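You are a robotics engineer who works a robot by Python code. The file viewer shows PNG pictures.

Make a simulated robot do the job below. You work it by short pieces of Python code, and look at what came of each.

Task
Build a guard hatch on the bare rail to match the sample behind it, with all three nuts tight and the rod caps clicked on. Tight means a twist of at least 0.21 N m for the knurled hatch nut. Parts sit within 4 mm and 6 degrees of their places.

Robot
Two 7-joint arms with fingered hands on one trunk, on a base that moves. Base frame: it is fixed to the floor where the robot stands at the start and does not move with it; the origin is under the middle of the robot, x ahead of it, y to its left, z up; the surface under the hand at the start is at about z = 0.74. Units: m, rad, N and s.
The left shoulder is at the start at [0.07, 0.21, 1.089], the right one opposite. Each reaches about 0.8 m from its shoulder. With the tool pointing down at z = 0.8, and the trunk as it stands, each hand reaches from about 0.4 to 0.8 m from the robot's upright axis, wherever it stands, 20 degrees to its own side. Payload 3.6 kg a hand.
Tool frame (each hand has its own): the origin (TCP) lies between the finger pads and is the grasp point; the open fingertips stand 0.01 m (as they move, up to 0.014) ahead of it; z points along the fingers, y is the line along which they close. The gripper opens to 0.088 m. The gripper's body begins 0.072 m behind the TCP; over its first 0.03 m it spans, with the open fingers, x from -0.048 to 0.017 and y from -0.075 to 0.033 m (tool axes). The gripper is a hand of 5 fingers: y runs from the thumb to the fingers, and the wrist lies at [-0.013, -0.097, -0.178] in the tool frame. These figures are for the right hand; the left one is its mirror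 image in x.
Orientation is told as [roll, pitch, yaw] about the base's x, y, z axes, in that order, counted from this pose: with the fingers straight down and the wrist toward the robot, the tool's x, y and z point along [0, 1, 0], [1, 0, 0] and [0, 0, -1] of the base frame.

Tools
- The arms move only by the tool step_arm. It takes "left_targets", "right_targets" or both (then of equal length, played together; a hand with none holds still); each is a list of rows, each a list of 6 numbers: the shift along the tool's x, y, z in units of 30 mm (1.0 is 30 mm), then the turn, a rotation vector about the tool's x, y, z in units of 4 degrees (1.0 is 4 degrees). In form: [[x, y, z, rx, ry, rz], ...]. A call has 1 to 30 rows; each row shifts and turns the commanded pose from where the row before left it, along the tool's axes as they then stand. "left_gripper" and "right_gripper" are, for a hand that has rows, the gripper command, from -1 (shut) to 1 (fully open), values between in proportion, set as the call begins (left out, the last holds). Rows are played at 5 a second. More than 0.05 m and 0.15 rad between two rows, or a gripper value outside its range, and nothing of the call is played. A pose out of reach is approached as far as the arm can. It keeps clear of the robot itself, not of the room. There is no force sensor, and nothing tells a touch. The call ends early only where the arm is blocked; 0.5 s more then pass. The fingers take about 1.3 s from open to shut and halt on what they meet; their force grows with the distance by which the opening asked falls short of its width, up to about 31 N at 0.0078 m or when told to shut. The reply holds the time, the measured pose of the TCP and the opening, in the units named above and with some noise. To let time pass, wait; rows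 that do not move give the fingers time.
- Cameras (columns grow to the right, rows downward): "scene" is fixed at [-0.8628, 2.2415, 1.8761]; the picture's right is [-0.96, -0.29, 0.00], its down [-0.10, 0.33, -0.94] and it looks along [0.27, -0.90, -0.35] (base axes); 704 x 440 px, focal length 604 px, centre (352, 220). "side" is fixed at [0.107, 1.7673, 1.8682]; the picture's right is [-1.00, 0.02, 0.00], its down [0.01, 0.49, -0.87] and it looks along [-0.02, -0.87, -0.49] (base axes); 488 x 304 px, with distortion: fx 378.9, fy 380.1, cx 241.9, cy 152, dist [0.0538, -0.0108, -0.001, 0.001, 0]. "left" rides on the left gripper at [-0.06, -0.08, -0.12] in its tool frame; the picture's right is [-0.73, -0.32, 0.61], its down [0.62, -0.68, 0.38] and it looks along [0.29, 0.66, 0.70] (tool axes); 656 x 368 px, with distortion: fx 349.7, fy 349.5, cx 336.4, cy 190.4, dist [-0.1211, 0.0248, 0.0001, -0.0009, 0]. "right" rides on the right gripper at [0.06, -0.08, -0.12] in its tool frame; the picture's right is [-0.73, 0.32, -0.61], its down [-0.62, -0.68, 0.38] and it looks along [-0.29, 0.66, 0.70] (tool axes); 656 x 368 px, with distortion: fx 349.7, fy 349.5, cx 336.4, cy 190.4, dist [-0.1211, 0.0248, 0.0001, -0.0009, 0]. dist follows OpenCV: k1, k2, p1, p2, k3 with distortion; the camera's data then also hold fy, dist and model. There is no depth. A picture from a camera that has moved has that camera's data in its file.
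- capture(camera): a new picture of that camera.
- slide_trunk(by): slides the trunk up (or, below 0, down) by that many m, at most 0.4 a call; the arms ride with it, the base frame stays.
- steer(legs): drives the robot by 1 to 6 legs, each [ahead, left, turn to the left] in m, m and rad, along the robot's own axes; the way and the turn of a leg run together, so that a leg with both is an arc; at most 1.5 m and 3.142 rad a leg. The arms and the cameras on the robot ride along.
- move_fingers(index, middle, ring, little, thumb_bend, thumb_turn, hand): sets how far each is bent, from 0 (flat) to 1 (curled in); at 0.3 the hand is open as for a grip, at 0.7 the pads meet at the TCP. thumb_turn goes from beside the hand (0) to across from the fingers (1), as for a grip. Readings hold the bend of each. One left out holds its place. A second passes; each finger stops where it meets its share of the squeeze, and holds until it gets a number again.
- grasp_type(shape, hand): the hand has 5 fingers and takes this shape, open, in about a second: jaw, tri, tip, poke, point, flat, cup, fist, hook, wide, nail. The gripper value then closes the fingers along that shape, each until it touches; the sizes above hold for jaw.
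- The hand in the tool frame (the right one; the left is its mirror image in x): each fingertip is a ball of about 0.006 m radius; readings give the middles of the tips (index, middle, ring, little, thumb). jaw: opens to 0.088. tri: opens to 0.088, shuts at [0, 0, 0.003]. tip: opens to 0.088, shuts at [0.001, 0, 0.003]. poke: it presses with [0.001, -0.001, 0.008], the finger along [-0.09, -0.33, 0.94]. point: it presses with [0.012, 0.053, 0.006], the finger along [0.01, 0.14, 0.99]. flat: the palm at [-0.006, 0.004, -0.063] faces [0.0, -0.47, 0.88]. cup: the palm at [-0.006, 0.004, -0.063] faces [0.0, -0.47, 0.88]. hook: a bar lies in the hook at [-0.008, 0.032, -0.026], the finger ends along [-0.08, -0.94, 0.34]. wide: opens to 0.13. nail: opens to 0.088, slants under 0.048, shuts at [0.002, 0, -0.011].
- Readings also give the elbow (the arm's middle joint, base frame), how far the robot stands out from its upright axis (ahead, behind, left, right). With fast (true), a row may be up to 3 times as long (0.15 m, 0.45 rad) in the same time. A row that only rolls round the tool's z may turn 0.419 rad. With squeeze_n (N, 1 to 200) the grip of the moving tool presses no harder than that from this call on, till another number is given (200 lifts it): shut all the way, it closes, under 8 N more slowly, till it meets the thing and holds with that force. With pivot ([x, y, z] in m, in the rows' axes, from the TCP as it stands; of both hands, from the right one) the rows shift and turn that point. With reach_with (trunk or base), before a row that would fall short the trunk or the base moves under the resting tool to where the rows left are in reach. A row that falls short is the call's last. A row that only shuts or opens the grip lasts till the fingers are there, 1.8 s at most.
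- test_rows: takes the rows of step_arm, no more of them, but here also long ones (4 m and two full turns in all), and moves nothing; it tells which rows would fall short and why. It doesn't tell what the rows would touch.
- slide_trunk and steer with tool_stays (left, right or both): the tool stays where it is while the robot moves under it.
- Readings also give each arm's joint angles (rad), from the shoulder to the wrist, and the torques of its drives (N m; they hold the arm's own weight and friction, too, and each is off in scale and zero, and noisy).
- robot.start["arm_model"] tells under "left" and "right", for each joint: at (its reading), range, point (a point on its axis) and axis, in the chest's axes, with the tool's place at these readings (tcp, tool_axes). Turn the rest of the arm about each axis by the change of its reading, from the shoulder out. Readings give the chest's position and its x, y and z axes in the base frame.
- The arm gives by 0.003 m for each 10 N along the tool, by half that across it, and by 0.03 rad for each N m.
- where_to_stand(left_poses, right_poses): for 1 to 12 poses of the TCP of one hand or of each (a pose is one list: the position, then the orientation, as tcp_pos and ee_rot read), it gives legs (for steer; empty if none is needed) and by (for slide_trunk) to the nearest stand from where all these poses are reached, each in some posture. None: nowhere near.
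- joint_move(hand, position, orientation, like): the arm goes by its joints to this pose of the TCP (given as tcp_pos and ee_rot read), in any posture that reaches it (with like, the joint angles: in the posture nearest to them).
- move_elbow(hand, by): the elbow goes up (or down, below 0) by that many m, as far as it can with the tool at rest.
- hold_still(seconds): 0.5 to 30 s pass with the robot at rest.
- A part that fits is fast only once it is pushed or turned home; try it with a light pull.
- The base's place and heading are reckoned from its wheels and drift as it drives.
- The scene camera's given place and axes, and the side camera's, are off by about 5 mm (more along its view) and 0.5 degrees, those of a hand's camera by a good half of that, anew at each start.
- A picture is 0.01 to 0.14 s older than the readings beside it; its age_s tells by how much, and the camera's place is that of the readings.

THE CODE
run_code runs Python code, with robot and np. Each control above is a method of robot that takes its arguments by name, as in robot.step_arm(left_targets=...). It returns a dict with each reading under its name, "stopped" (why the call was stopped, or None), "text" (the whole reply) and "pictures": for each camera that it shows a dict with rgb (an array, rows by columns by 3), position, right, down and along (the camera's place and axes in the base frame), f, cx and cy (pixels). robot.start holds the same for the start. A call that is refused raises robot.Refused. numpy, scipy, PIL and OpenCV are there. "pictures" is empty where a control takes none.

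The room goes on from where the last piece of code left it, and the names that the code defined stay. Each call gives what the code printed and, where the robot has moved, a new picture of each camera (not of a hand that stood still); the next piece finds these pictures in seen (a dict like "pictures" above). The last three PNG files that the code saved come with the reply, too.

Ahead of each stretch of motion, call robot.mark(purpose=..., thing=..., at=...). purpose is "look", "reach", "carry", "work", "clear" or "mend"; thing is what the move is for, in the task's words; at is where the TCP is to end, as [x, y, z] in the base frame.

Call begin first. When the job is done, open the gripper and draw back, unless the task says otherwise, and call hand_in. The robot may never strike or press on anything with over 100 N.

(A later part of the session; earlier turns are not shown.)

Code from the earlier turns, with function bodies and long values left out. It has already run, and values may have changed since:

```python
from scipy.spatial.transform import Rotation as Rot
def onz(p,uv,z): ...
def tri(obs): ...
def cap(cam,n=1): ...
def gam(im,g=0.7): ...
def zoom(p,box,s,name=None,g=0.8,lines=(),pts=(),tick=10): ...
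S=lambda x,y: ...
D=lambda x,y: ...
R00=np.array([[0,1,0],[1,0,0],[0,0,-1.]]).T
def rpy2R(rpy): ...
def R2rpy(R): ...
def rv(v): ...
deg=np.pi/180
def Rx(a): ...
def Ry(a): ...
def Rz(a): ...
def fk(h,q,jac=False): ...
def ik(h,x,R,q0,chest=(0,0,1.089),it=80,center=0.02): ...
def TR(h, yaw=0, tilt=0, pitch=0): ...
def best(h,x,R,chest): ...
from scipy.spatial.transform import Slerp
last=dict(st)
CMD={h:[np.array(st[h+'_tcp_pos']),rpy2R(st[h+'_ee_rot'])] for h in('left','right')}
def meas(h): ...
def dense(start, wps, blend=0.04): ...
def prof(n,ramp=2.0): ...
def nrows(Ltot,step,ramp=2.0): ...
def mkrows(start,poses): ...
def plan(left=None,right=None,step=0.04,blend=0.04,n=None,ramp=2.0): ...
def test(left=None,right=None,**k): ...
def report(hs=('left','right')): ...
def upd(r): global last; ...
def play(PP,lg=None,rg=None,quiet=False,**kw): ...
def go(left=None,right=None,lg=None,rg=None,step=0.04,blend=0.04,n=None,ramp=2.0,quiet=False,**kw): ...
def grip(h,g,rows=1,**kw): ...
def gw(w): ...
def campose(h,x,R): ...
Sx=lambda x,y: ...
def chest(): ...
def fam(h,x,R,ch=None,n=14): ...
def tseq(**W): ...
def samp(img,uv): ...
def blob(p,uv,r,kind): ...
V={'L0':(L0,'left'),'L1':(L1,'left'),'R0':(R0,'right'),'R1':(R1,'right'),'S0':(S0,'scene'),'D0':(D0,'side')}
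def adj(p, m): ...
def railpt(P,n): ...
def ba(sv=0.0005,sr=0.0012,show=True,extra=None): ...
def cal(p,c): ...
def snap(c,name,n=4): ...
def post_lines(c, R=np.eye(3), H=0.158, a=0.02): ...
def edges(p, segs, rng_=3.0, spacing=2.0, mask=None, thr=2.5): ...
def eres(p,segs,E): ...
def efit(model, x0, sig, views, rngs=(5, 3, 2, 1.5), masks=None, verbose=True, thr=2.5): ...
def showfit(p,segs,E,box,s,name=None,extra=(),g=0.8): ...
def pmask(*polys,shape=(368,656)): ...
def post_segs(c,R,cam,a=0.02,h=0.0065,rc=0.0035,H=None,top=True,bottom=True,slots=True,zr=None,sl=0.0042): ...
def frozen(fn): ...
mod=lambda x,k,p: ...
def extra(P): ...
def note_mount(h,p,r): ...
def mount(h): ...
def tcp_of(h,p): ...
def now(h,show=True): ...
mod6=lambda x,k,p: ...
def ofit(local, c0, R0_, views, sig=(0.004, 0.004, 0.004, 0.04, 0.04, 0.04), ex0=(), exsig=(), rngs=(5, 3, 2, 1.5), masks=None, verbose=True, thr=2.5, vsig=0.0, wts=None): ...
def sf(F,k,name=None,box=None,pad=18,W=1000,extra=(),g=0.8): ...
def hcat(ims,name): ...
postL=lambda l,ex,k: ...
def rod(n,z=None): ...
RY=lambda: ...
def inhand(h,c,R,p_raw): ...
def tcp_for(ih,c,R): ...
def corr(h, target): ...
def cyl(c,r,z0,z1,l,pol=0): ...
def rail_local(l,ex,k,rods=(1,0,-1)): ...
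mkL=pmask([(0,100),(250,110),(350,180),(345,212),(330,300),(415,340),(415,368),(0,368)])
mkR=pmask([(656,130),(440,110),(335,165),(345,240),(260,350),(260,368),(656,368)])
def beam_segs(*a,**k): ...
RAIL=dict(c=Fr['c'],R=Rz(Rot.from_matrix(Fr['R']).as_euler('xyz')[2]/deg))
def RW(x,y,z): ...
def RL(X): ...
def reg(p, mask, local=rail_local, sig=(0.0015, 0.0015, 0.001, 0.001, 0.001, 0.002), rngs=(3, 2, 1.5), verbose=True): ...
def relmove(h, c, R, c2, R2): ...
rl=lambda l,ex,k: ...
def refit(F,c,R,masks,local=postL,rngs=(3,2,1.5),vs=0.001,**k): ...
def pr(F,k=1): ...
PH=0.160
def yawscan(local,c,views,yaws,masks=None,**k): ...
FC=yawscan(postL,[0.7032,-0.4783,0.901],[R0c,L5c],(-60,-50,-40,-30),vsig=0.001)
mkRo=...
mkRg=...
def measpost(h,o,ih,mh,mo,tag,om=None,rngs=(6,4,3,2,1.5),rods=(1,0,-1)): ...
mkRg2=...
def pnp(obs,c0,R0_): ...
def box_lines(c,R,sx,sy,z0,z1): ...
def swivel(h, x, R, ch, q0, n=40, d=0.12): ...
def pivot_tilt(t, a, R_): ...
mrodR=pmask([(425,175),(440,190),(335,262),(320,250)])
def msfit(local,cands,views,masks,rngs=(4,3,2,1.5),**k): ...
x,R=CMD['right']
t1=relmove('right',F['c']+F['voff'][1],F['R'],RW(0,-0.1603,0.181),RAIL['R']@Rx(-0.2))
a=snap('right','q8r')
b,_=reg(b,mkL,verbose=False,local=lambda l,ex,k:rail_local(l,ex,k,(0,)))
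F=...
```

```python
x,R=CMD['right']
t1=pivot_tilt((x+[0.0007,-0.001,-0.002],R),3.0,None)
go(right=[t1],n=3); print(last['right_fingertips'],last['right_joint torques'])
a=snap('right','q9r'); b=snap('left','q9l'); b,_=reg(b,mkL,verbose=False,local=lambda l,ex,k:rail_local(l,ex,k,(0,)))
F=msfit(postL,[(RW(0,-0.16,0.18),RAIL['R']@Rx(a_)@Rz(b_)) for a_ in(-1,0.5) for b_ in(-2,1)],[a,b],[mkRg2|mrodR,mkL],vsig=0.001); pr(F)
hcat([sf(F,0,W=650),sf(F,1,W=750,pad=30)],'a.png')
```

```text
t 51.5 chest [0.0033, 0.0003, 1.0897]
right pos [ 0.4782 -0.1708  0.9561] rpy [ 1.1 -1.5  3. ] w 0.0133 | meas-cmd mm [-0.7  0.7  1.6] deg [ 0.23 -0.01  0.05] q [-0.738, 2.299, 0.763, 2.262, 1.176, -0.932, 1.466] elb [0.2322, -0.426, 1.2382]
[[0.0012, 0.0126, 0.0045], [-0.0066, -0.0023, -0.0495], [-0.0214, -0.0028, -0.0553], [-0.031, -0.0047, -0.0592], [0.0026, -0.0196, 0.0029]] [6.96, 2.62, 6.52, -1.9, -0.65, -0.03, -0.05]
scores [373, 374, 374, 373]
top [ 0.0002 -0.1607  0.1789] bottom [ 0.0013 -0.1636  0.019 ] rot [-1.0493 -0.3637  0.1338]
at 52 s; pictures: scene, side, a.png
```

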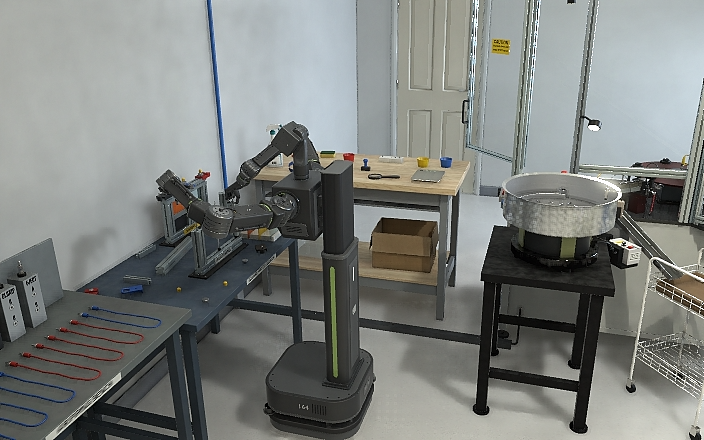

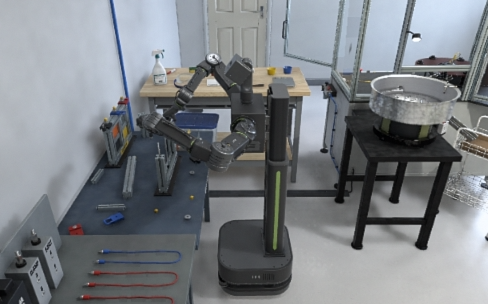

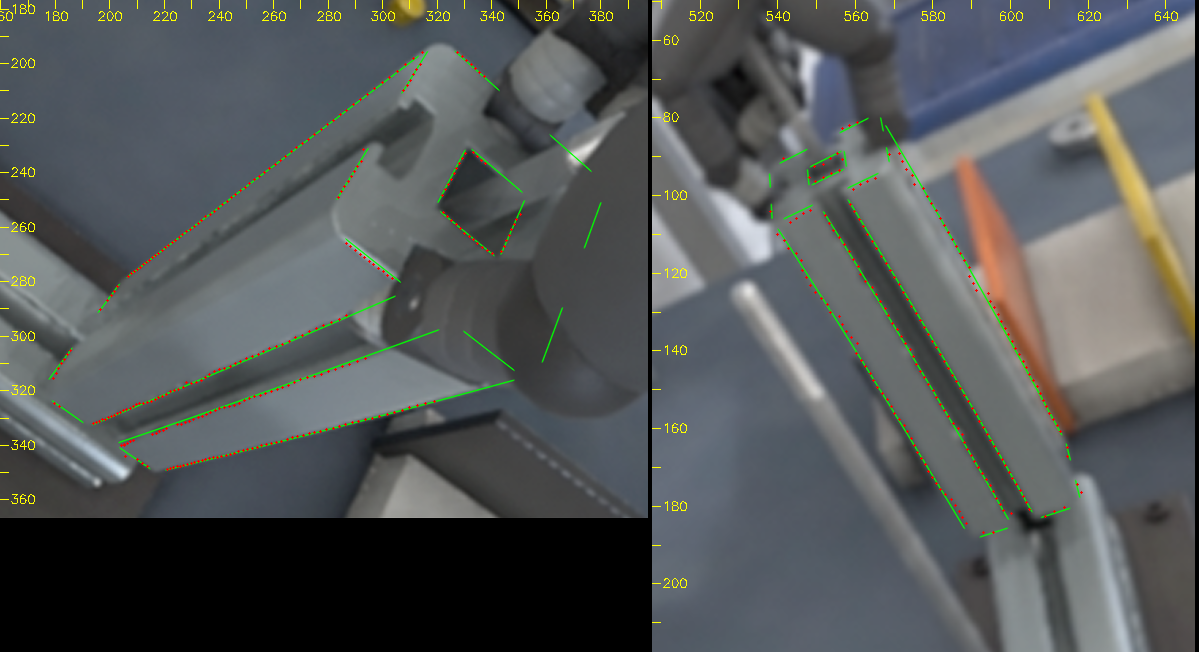

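```python
robot.mark(purpose='carry',thing='right post',at=(CMD['right'][0]+[0,0,-0.005]).tolist())
t1=relmove('right',F['c']+F['voff'][1],F['R'],RW(0,-0.16,0.1745),RAIL['R']@Rx(0.1))
go(right=[t1],n=3); print(last['right_fingertips'],last['right_joint torques'])
a=snap('right','q10r'); b=snap('left','q10l'); b,_=reg(b,mkL,verbose=False,local=lambda l,ex,k:rail_local(l,ex,k,(0,)))
F=msfit(postL,[(RW(0,-0.16,0.176),RAIL['R']@Rx(a_)@Rz(b_)) for a_ in(-0.6,0.6) for b_ in(0,)],[a,b],[mkRg2|mrodR,mkL],vsig=0.001); pr(F)
hcat([sf(F,0,W=650),sf(F,1,W=750,pad=30)],'a.png')
```

```text
t 52.6 chest [0.003, 0.0001, 1.0897]
right pos [ 0.4782 -0.1695  0.952 ] rpy [ 1.6 -1.5  3. ] w 0.0133 | meas-cmd mm [-0.4  1.1  2. ] deg [-0.47 -0.33  0.24] q [-0.75, 2.299, 0.761, 2.258, 1.166, -0.923, 1.475] elb [0.2331, -0.4261, 1.2351]
[[0.0012, 0.0126, 0.0045], [-0.0066, -0.0023, -0.0495], [-0.0214, -0.0028, -0.0553], [-0.031, -0.0047, -0.0592], [0.0022, -0.0197, 0.0036]] [6.46, 3.57, 5.76, -1.61, -0.25, 0.03, 0.01]
scores [383, 381]
top [ 0.0005 -0.1596  0.1759] bottom [ 0.0009 -0.1628  0.016 ] rot [-1.1576 -0.1314  1.3236]
at 53 s; pictures: scene, right, side, a.png
```

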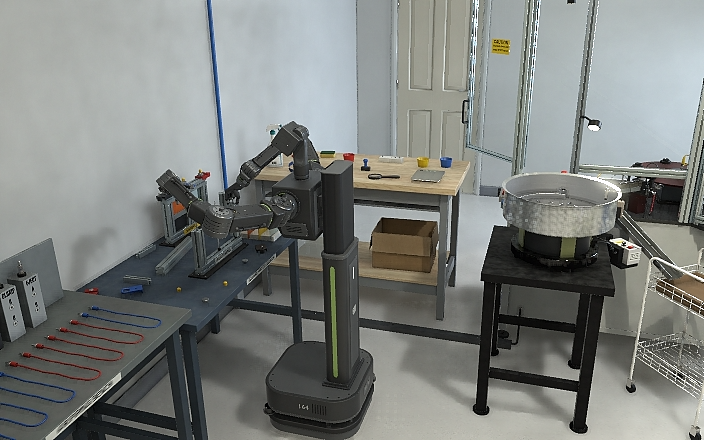

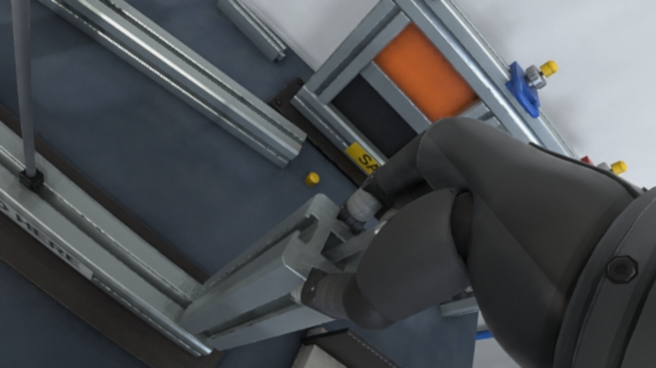

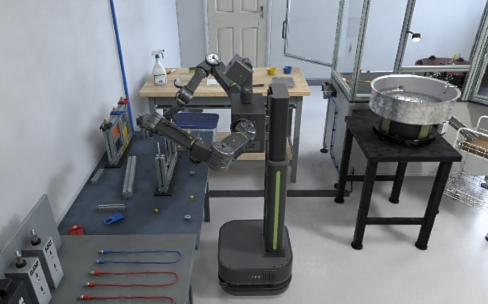

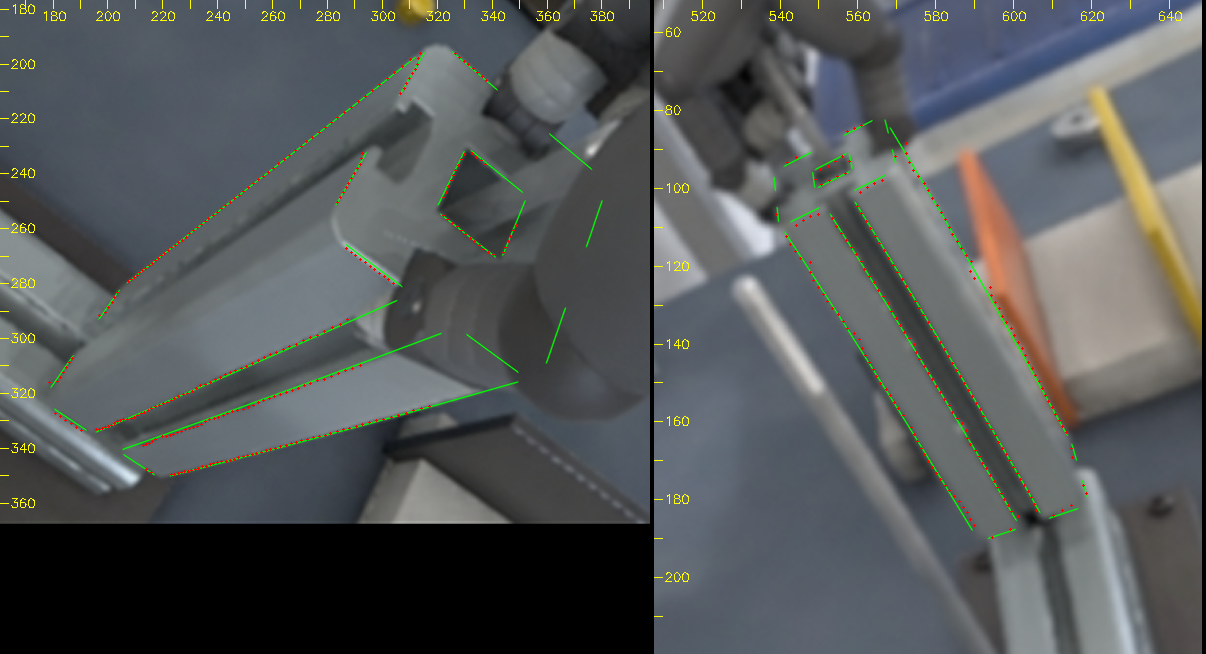

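```python
x,R=CMD['right']
t1=pivot_tilt((x,R),-0.9,None); t2=(t1[0]+[0,0,-0.005],t1[1])
play({'right':[t1,t1,((t1[0]+t2[0])/2,t1[1]),t2]}); print(last['right_fingertips'],last['right_joint torques'])
a=snap('right','q11r'); b=snap('left','q11l'); b,_=reg(b,mkL,verbose=False,local=lambda l,ex,k:rail_local(l,ex,k,(0,)))
F=msfit(postL,[(RW(0,-0.16,0.172),RAIL['R']@Rx(a_)@Rz(b_)) for a_ in(-0.6,0.6) for b_ in(0,)],[a,b],[mkRg2|mrodR,mkL],vsig=0.001); pr(F)
hcat([sf(F,0,W=650),sf(F,1,W=750,pad=30)],'a.png')
```

```text
t 53.7 chest [0.0023, 0.0002, 1.0906]
right pos [ 0.4782 -0.1687  0.9517] rpy [ 2.6 -1.1  2.9] w 0.0132 | meas-cmd mm [-0.4  1.9  6.7] deg [-0.36  0.13  0.13] q [-0.757, 2.292, 0.759, 2.253, 1.169, -0.909, 1.471] elb [0.236, -0.4271, 1.2337]
[[0.0012, 0.0126, 0.0045], [-0.0066, -0.0023, -0.0495], [-0.0214, -0.0028, -0.0553], [-0.031, -0.0047, -0.0592], [0.0021, -0.0181, 0.0032]] [3.87, 3.53, 1.75, -0.48, 0.34, -0.25, -0.1]
scores [373, 371]
top [ 0.001  -0.1597  0.1738] bottom [ 0.0004 -0.1611  0.0138] rot [-0.4786  0.2458  2.1974]
at 54 s; pictures: scene, side, a.png
```

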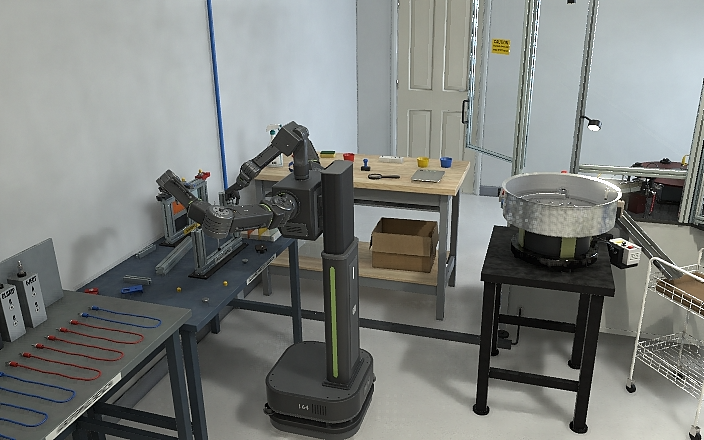

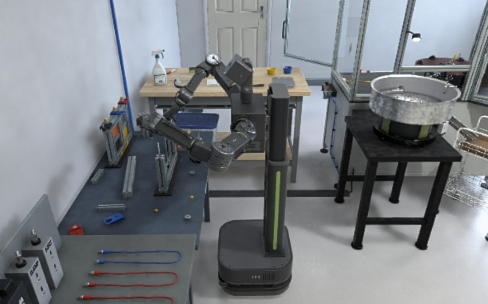

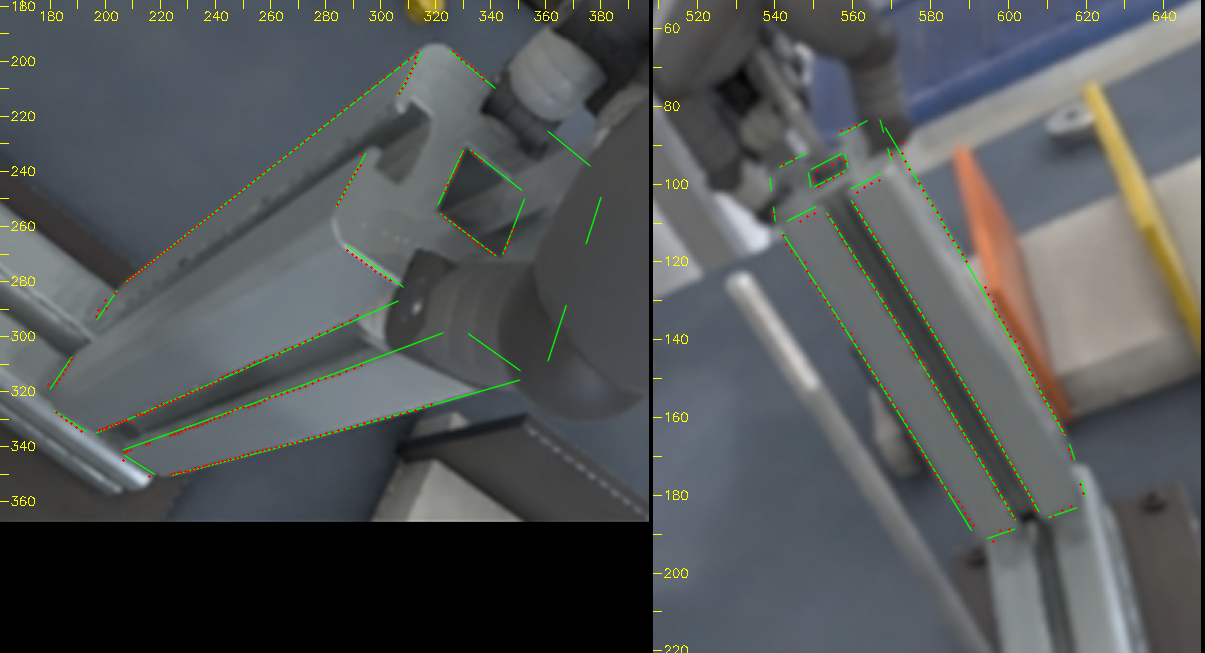

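```python
x,R=CMD['right']
robot.mark(purpose='clear',thing='right post',at=(x+[0,0,0.005]).tolist())
play({'right':[(x+[0,0,0.0045],R)]*5},rg=gw(0.07)); print(last['right_fingertips'],last['right_joint torques'])
a=snap('right','q12r'); b=snap('left','q12l'); b,_=reg(b,mkL,verbose=False,local=lambda l,ex,k:rail_local(l,ex,k,(0,)))
F=msfit(postL,[(RW(0,-0.16,z_),RAIL['R']) for z_ in(0.161,0.166,0.172)],[a,b],[mkRo|mrodR,mkL],vsig=0.001); pr(F)
hcat([sf(F,0,W=650),sf(F,1,W=750,pad=30)],'a.png')
```

```text
t 55.2 chest [0.0028, -0.0001, 1.0904]
right pos [ 0.4785 -0.1685  0.9528] rpy [ 2.6 -1.   2.8] w 0.0709 | meas-cmd mm [-0.1  2.1  3.3] deg [-0.36  0.19  0.02] q [-0.749, 2.292, 0.759, 2.255, 1.18, -0.911, 1.468] elb [0.2325, -0.4277, 1.2362]
[[-0.0007, 0.0421, 0.0033], [-0.0067, -0.002, -0.0402], [-0.0211, -0.006, -0.0478], [-0.0308, -0.0073, -0.0527], [0.0005, -0.0491, 0.0007]] [5.65, 3.5, 4.78, -1.33, -0.03, -0.08, -0.02]
scores [198, 381, 269]
top [-0.0041 -0.1577  0.1724] bottom [-0.0003 -0.1597  0.0124] rot [-0.9308 -1.2203  9.546 ]
at 55 s; pictures: scene, right, side, a.png
```

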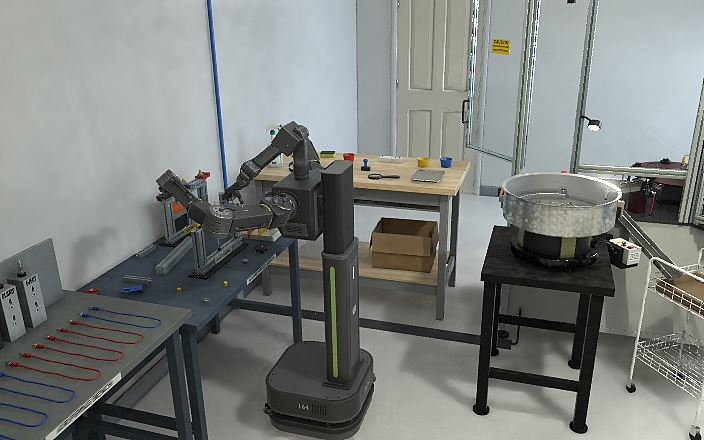

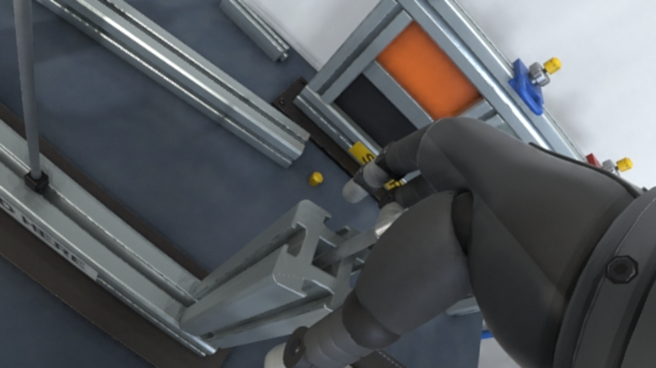

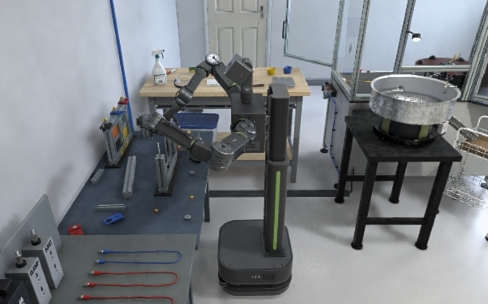

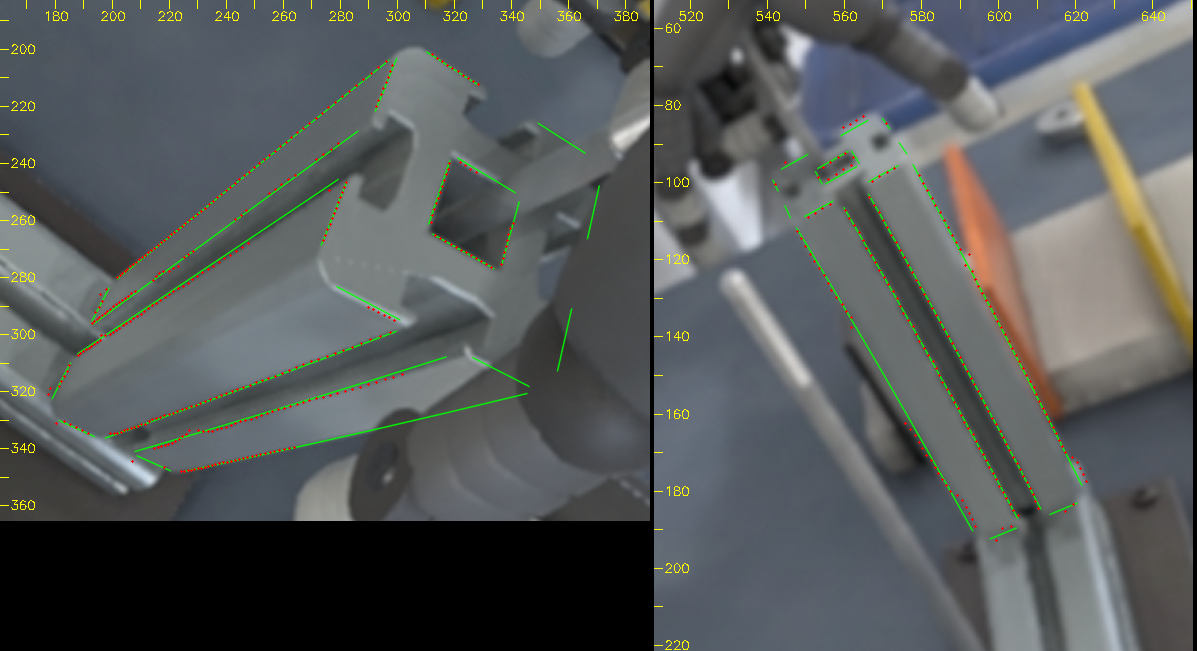

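```python
c=F['c']+F['voff'][0]; Rp=F['R']
Tn=Rz(8.8)@Rx(18)@R00
g=c+Rp@[0,-0.011,-0.012]-Tn@[0,-0.003,0.003]
tg=corr('right',(g,Tn)); x,R=CMD['right']
print(tg[0]-x)
mid=(x+[0,-0.007,0.006],Slerp([0,1],Rot.from_matrix([R,tg[1]]))(0.6).as_matrix())
robot.mark(purpose='mend',thing='right post',at=g.tolist())
go(right=[mid,tg],step=0.02,blend=0.01,rg=gw(0.062))
grip('right',-1,squeeze_n=6); print(last['right_fingertips'])
a=snap('right','q13r'); b=snap('left','q13l'); b,_=reg(b,mkL,verbose=False,local=lambda l,ex,k:rail_local(l,ex,k,(0,)))
F=msfit(postL,[(RW(-0.003,-0.158,0.172),RAIL['R']@Rz(y_)) for y_ in(3,9,14)],[a,b],[mkRg,mkL],vsig=0.001); pr(F)
hcat([sf(F,0,W=650),sf(F,1,W=750,pad=30)],'a.png')
```

```text
[-0.0027 -0.0085 -0.0002]
t 57.1 chest [0.0031, 0.0004, 1.0895]
right pos [ 0.4761 -0.1778  0.9505] rpy [18.6 -0.4  8.6] w 0.0621 | meas-cmd mm [0.3 1.3 1.2] deg [ 0.14 -0.12 -0.05] q [-0.761, 2.068, 0.719, 2.206, 1.367, -0.649, 1.162] elb [0.1982, -0.4686, 1.1931]
t 58.9 chest [0.0031, 0.0003, 1.0895]
right pos [ 0.476  -0.1778  0.9502] rpy [18.6 -0.3  8.5] w 0.0358 | meas-cmd mm [0.2 1.3 0.9] deg [ 0.13 -0.   -0.16] q [-0.761, 2.068, 0.719, 2.206, 1.367, -0.649, 1.162] elb [0.1982, -0.4686, 1.1931]
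[[-0.0002, 0.0223, 0.0031], [-0.0069, -0.003, -0.042], [-0.0207, -0.0063, -0.0495], [-0.0296, -0.0064, -0.0536], [-0.0001, -0.0264, 0.0036]]
scores [276, 343, 344]
top [-0.0009 -0.1592  0.1612] bottom [-0.0006 -0.1588  0.0012] rot [ 0.1643 -0.0932  2.1623]
at 59 s; pictures: scene, right, side, a.png
```

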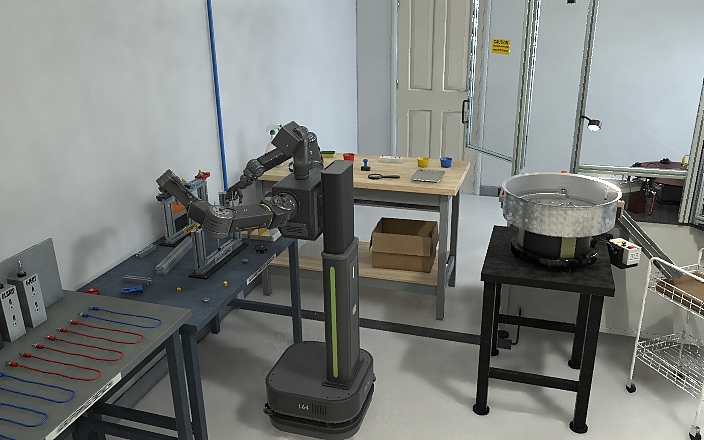

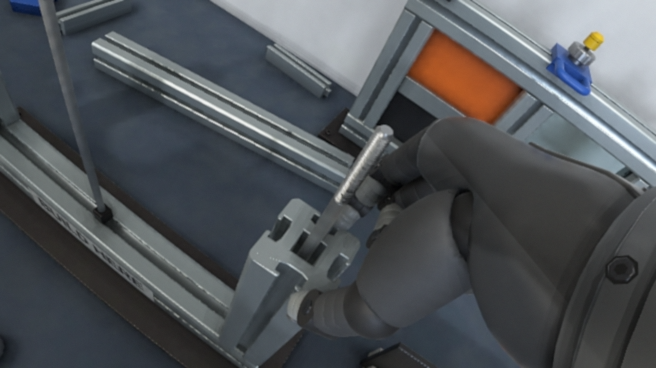

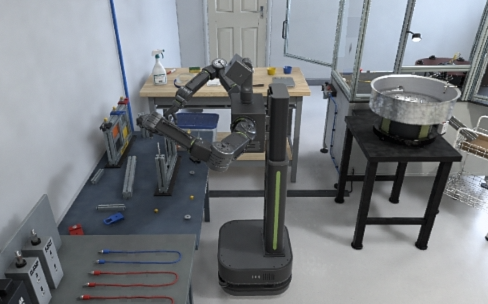

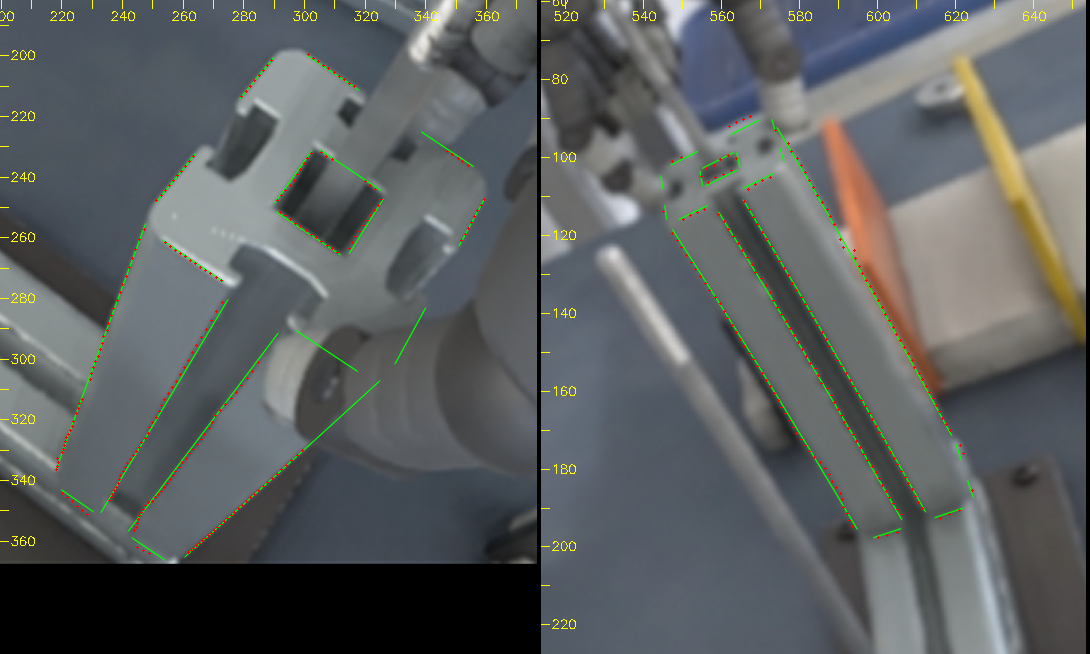

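```python
x,R=CMD['right']
robot.mark(purpose='clear',thing='right post',at=[0.50,-0.33,1.10])
play({'right':[(x,R)]*2},rg=gw(0.072),squeeze_n=200,quiet=True)
wr=[(x+[0,-0.05,0.055],R),((0.50,-0.34,1.10),TR('right',0,25))]
PP=plan(right=wr,blend=0.05); r=robot.test_rows(right_targets=mkrows(CMD['right'],PP['right'])); print(r['text'][:100])
if r['text'].startswith('every'): play(PP)
R7=snap('right','R7')
def handpts(h):
    s=1 if h=='right' else -1
    P=[[0,0,0.01],[0.01,0.06,0],[-0.045,0.06,0],[0,-0.057,0],[0.02,0.035,-0.08],[-0.048,0.035,-0.08],[0.02,-0.075,-0.09],[-0.048,-0.075,-0.09],[0.085,-0.08,-0.11],[0.06,-0.11,-0.12],[-0.013,-0.097,-0.178]]
    return np.array(P)*[s,1,1]
def jpath(h,q0,q1,ch=None,n=11):
    ch=chest() if ch is None else ch
    for u in np.linspace(0,1,n):
        x,R,P=fk(h,np.array(q0)+(np.array(q1)-q0)*u); W=ch+x+handpts(h)@R.T
        print(round(u,1),np.round(x+ch,2),'lowest',np.round(W[W[:,2].argmin()],2),'elb',np.round(P[3]+ch,2))
TC=TR('right',-59.3,38); gC=FC['c']+[0,0,-0.02]-TC@[0,-0.005,0.003]
hiC=(gC-TC[:,2]*0.10+[0,0,0.06],TC); print(hiC[0])
fs=fam('right',*hiC); print([(np.round(o[0],2).tolist(),round(o[1],2),o[2]) for o in fs])
jpath('right',last['right_joint angles'],fs[0][0])
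```

```text
every row is in reach
right fingertips at the last pose, as now bent (base frame): [[0.541, -0.337, 
t 62.8 chest [0.0026, -0.0004, 1.0889]
right pos [ 0.4986 -0.3381  1.1018] rpy [24.9 -0.1  0.1] w 0.0741 | meas-cmd mm [-1.4  1.9  1.8] deg [-0.08 -0.11  0.11] q [-0.456, 1.826, 0.815, 1.756, 1.969, -1.1, 0.515] elb [0.1301, -0.5041, 1.169]
[ 0.6524 -0.5153  1.0217]
[([1.63, 1.18, -1.45, 1.25, -2.0, 0.95, -1.71], np.float64(0.47), array([ 0.2124, -0.4833,  1.102 ])), ([-0.75, 2.17, 0.42, 1.25, -1.51, 0.53, -1.6], np.float64(0.4), array([ 0.2143, -0.4568,  1.2051])), ([1.9, -0.01, 1.84, 1.25, -1.17, -0.92, -0.24], np.float64(0.39), array([ 0.3629, -0.2361,  1.1824])), ([-0.76, 2.16, 0.45, 1.25, 1.61, -0.55, 1.55], np.float64(0.39), array([ 0.2134, -0.4589,  1.2017])), ([1.35, 1.14, -1.01, 1.25, 1.01, -1.06, 1.36], np.float64(0.36), array([ 0.2197, -0.4792,  1.0717])), ([-0.9, 2.05, 0.75, 1.25, -1.7, 0.68, -1.61], np.float64(0.25), array([ 0.2088, -0.4728,  1.1721]))]
0.0 [ 0.5  -0.34  1.1 ] lowest [ 0.56 -0.38  1.09] elb [ 0.13 -0.5   1.17]
0.1 [ 0.54 -0.45  1.12] lowest [ 0.49 -0.45  1.1 ] elb [ 0.11 -0.51  1.16]
0.2 [ 0.55 -0.55  1.14] lowest [ 0.51 -0.56  1.12] elb [ 0.1  -0.51  1.14]
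0.3 [ 0.56 -0.61  1.18] lowest [ 0.44 -0.52  1.11] elb [ 0.09 -0.52  1.12]
0.4 [ 0.56 -0.63  1.2 ] lowest [ 0.45 -0.59  1.09] elb [ 0.1  -0.52  1.1 ]
0.5 [ 0.58 -0.61  1.21] lowest [ 0.46 -0.64  1.1 ] elb [ 0.11 -0.52  1.08]
0.6 [ 0.6  -0.56  1.2 ] lowest [ 0.57 -0.55  1.12] elb [ 0.13 -0.51  1.07]
0.7 [ 0.63 -0.51  1.16] lowest [ 0.58 -0.48  1.08] elb [ 0.15 -0.51  1.06]
0.8 [ 0.65 -0.47  1.1 ] lowest [ 0.59 -0.5   1.03] elb [ 0.17 -0.5   1.07]
0.9 [ 0.66 -0.47  1.04] lowest [ 0.67 -0.51  0.98] elb [ 0.19 -0.49  1.08]
1.0 [ 0.65 -0.52  1.02] lowest [ 0.65 -0.59  0.99] elb [ 0.21 -0.48  1.1 ]
at 63 s; pictures: scene, right, side
```

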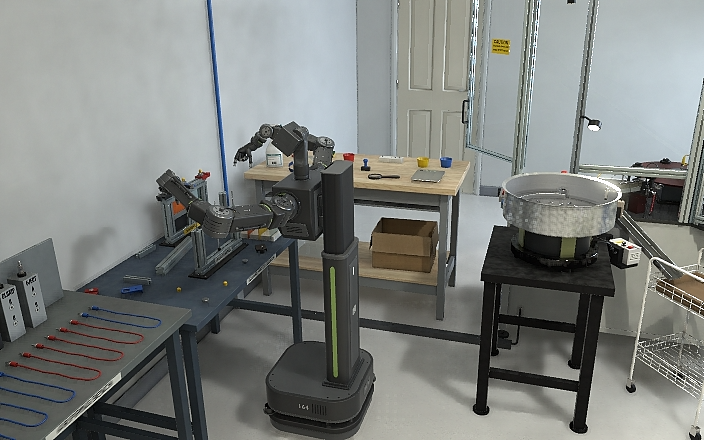

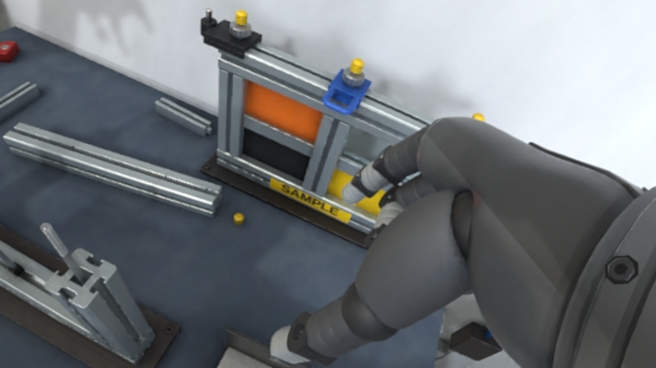

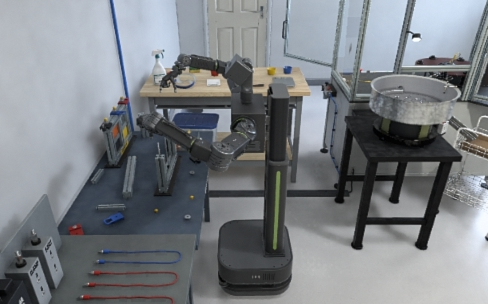

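```python
qC,e,m,P=ik('right',*hiC,[1.45,1.15,-1.2,1.25,1.05,-1.0,1.4],chest(),center=0); print(qC,e)
jpath('right',last['right_joint angles'],qC,n=7)
def jmove(h,x,R,like):
    r=upd(robot.joint_move(hand=h,position=[float(v) for v in x],orientation=[float(v) for v in R2rpy(R)],like=[float(v) for v in like]))
    CMD[h]=[np.array(x,float),R] if not r.get('stopped') else list(meas(h))
    print('t',last['time_s']); report([h]); return r
robot.mark(purpose='reach',thing='middle post',at=gC.tolist())
r=upd(robot.grasp_type(shape='tri',hand='right')); print(r['right_fingertips'])
jmove('right',*hiC,qC); now('right')
R8=snap('right','R8')
FC=ofit(postL,FC['c'],FC['R'],[R8],sig=(.003,.003,.001,1e-4,1e-4,.05),masks=[mkR]); sf(FC,0,'a.png')
```

```text
[ 1.4621  1.1674 -1.1906  1.2537  1.0644 -1.0105  1.3894] 1.6416328200275248e-08
0.0 [ 0.5  -0.34  1.1 ] lowest [ 0.56 -0.38  1.09] elb [ 0.13 -0.5   1.17]
0.2 [ 0.5  -0.43  1.09] lowest [ 0.55 -0.49  1.07] elb [ 0.1  -0.51  1.14]
0.3 [ 0.51 -0.5   1.06] lowest [ 0.54 -0.56  1.04] elb [ 0.1  -0.52  1.11]
0.5 [ 0.53 -0.53  1.03] lowest [ 0.55 -0.59  0.99] elb [ 0.11 -0.52  1.08]
0.7 [ 0.56 -0.54  1.  ] lowest [ 0.57 -0.6   0.96] elb [ 0.14 -0.51  1.06]
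0.8 [ 0.61 -0.53  0.99] lowest [ 0.61 -0.59  0.96] elb [ 0.18 -0.5   1.06]
1.0 [ 0.65 -0.52  1.02] lowest [ 0.65 -0.59  0.99] elb [ 0.22 -0.48  1.08]
[[0.007, 0.0501, 0.0023], [-0.0083, 0.0445, 0.003], [-0.0207, -0.0058, -0.047], [-0.0308, -0.0071, -0.0526], [-0.0006, -0.0501, 0.0009]]
t 67.3
right pos [ 0.6534 -0.515   1.0219] rpy [ 38.1  -0.1 -59.2] w 0.0858 | meas-cmd mm [1.  0.3 0.2] deg [-0.05 -0.15  0.06] q [1.368, 1.164, -1.059, 1.276, 1.021, -1.037, 1.381] elb [0.2152, -0.4816, 1.0784]
right cam-implied [ 0.6523 -0.515   1.0215] -cmd mm [-0.   0.3 -0.2] deg [-0.12 -0.07  0.01]
c [ 0.7031 -0.478   0.9009] rot deg [  0.    -0.   -59.31] ex [] | sd mm [0.44 0.16 0.86] deg [0.01 0.01 0.79] [] [(103, 0.3)]
at 67 s; pictures: scene, right, side, a.png
```

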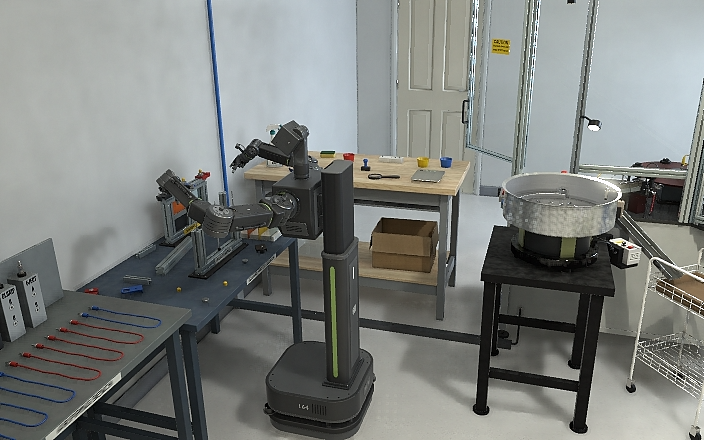

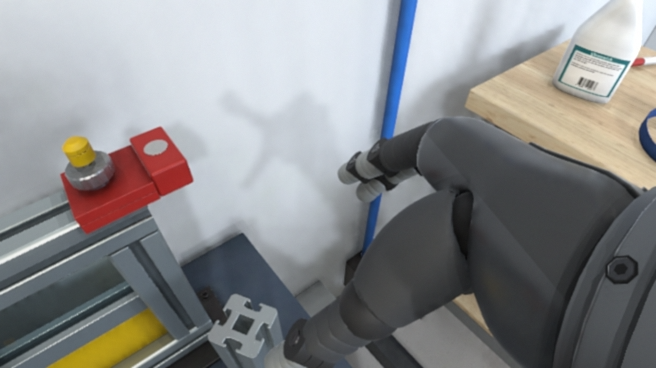

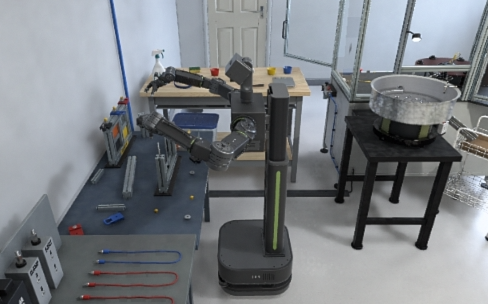

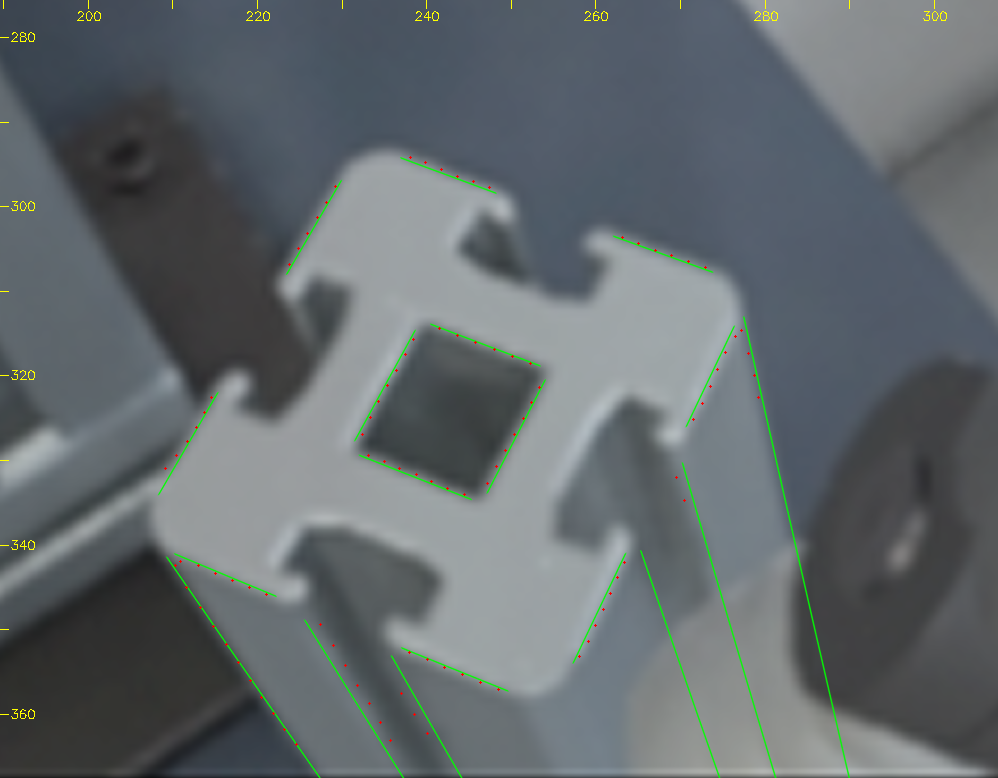

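```python
gC=FC['c']+[0,0,-0.021]-TC@[0,-0.005,0.003]
T38=TR('right',0,38); T22=TR('right',10,22)
ok=tseq(right=[(gC-TC[:,2]*0.05,TC),(gC,TC),(gC+[-0.02,0,0.1],TC),((0.58,-0.25,1.2),TR('right',-20,38)),((0.48,-0.01,1.19),T38),((0.48,-0.01,1.18),T22),((0.48,-0.01,0.93),T22)])
if ok:
    go(right=[(gC-TC[:,2]*0.05,TC),(gC,TC)],step=0.03,blend=0.03,rg=gw(0.068)); now('right')
    grip('right',-1,squeeze_n=12); print(last['right_fingertips'],last['right_bend'])
    R9=snap('right','R9')
    F=msfit(postL,[(FC['c']+TC[:,1]*d,FC['R']) for d in(0,-0.003,0.003)],[R9],[mkRg],rngs=(8,5,3,2,1.5)); sf(F,0,'a.png',box=(230,160,420,368)); print(F['c']-FC['c'],Rot.from_matrix(FC['R'].T@F['R']).as_rotvec()/deg)
```

```text
every row is in reach
t 69.3 chest [0.0027, -0.0005, 1.0896]
right pos [ 0.7036 -0.483   0.8826] rpy [ 38.1  -0.1 -59.2] w 0.068 | meas-cmd mm [-0.4  0.3  0.3] deg [-0.05 -0.15  0.06] q [1.21, 0.972, -1.185, 1.065, 0.887, -0.749, 1.532] elb [0.2585, -0.4488, 1.0281]
right cam-implied [ 0.7043 -0.4822  0.8827] -cmd mm [0.3 1.1 0.5] deg [-0.1  -0.11  0.08]
t 71.3 chest [0.0028, -0.0005, 1.0896]
right pos [ 0.7037 -0.4825  0.8824] rpy [ 38.1  -0.1 -59.2] w 0.0334 | meas-cmd mm [-0.3  0.8  0.1] deg [-0.05 -0.15  0.06] q [1.21, 0.97, -1.185, 1.066, 0.883, -0.75, 1.536] elb [0.2585, -0.4488, 1.0281]
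[[0.0077, 0.0209, 0.0029], [-0.0073, 0.0207, 0.0032], [-0.0211, -0.0062, -0.0475], [-0.0311, -0.0065, -0.0523], [-0.0002, -0.0267, 0.0021]] [0.56, 0.56, 0.96, 0.97, 0.54, 1.0]
scores [154, 156, 155]
[-0.0001 -0.0001  0.0004] [0.0135 0.0421 1.9897]
at 71 s; pictures: scene, right, side, a.png
```

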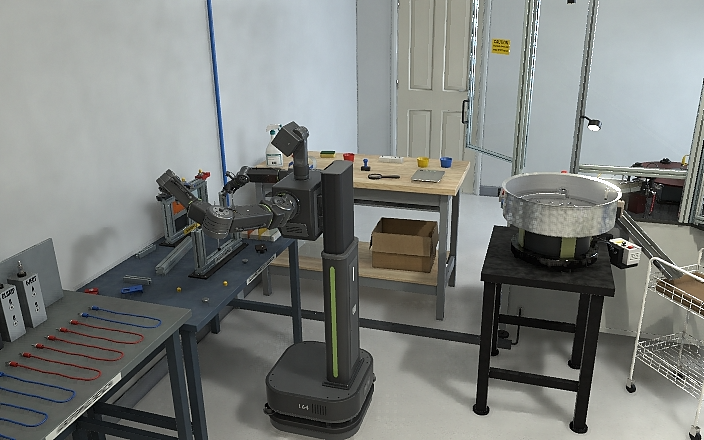

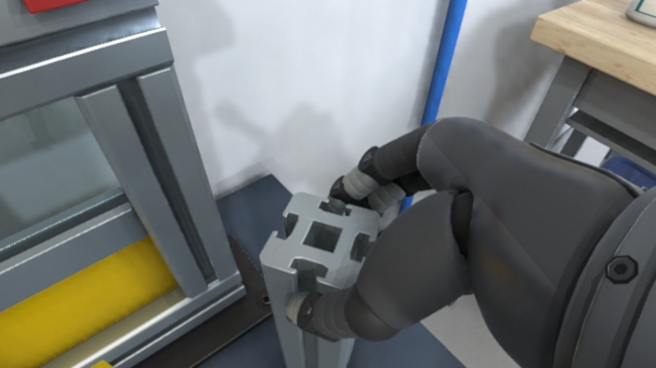

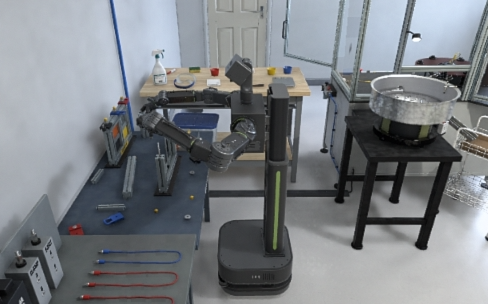

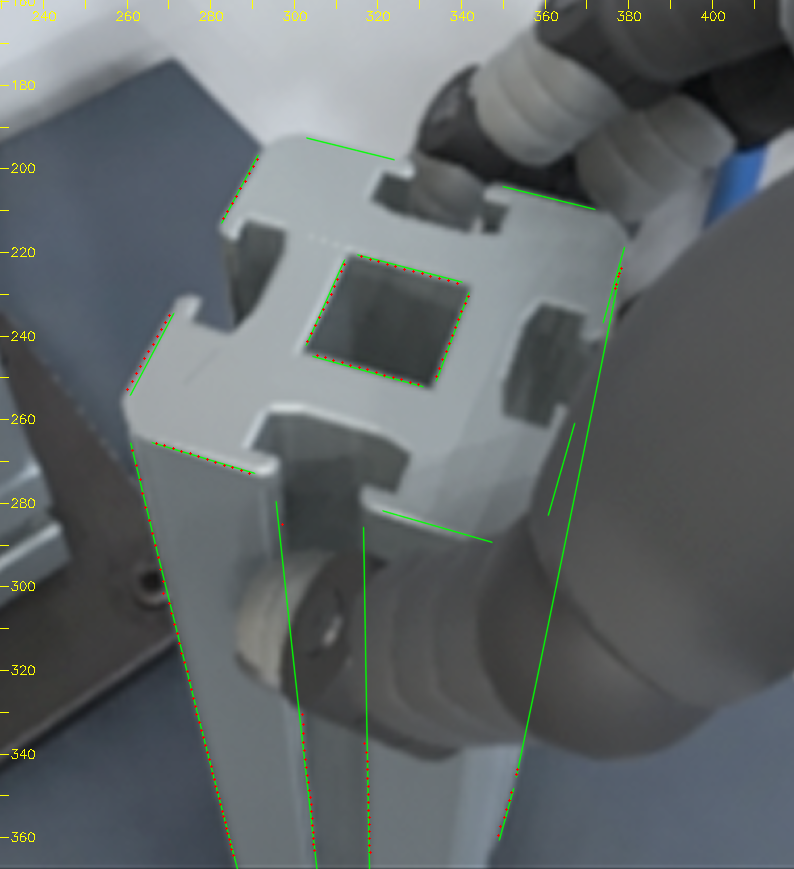

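```python
ih=inhand('right',F['c'],F['R'],V['R9'][0]); print(ih[0])
Rtarget=RAIL['R']
tg=corr('right',tcp_for(ih,RW(0,0,0.235+PH+0.018),Rtarget)); print(tg[0],R2rpy(tg[1])/deg)
x0,R0_=CMD['right']
wr=[(x0+[-0.01,0,0.09],R0_),((0.56,-0.16,tg[0][2]),Rz(-10)@tg[1]),tg]
PP=plan(right=wr,step=0.04,blend=0.08); r=robot.test_rows(right_targets=mkrows(CMD['right'],PP['right'])); print(len(PP['right']),r['text'][:100])
def measpost(h,o,ih,mh,mo,tag,om=None,rods=(1,0,-1),var=((0,0,0),)):
    x,R=now(h); a=snap(h,tag+h[0]); b=snap(o,tag+o[0])
    b,_=reg(b,mo if om is None else mo|om,verbose=False,local=lambda l,ex,k:rail_local(l,ex,k,rods))
    pv=np.array([0,-0.004,0.003]); cands=[]
    for v in var:
        Q=rv(np.array(v)*deg); cands.append((x+R@(pv+Q@(ih[0]-pv)),R@Q@ih[1]))
    F0=msfit(postL,cands,[a],[mh],rngs=(5,3,2))
    F=ofit(postL,F0['c'],F0['R'],[a,b],rngs=(4,3,2,1.5),masks=[mh,mo],vsig=0.001); pr(F)
    ih2=inhand(h,F['c']+F['voff'][0],F['R'],V[tag+h[0]][0]); print('in hand change',np.round((ih2[0]-ih[0])*1000,1),np.round(Rot.from_matrix(ih2[1]@ih[1].T).as_rotvec()/deg,1))
    hcat([sf(F,0,W=650),sf(F,1,W=750,pad=30)],'a.png'); return F,ih2
if r['text'].startswith('every'):
    robot.mark(purpose='carry',thing='middle post',at=tg[0].tolist())
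    play(PP); print(last['right_fingertips'])
    F,ih=measpost('right','left',ih,mkRg,mkL,'s1',rods=(0,),var=((0,0,0),(0,4,0),(0,9,0),(0,4,-5),(0,4,5)))
```

```text
[ 0.0118 -0.004  -0.0135]
[ 0.4802 -0.0103  1.1825] [38.1611 -0.068  -2.6838]
19 every row is in reach
right fingertips at the last pose, as now bent (base frame): [[0.502, -0.003, 
t 76.1 chest [0.0021, 0.0006, 1.0901]
right pos [ 0.4808 -0.0116  1.1819] rpy [37.8  0.2 -2.8] w 0.0317 | meas-cmd mm [ 0.6 -1.3 -0.6] deg [-0.39  0.26 -0.12] q [2.007, 0.696, -1.326, 1.93, 1.513, -1.236, 1.644] elb [0.2974, -0.3848, 1.2058]
[[0.0064, 0.02, 0.0037], [-0.0079, 0.0195, 0.0032], [-0.0208, -0.004, -0.0546], [-0.0312, -0.0048, -0.0591], [0.0006, -0.0253, 0.0019]]
right cam-implied [ 0.4806 -0.0114  1.1813] -cmd mm [ 0.5 -1.1 -1.1] deg [-0.33  0.2  -0.11]
scores [139, 139, 138, 140, 142]
c [ 0.4777 -0.0106  1.1996] rot deg [ 1.75  1.96 -1.35] ex [] | sd mm [0.75 0.86 0.82] deg [0.09 0.14 0.3 ] [] [(186, 0.27), (201, 0.29)] ('voff', array([-0.5, -0.1,  0.1,  0.5,  0.1, -0.1]))
top [ 0.0019 -0.0024  0.411 ] bottom [-0.0035  0.0025  0.2512] rot [ 1.7516  1.959  -0.6503]
in hand change [-0.2  0.5 -0.7] [1.  1.9 1.5]
at 76 s; pictures: scene, right, side, a.png
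```

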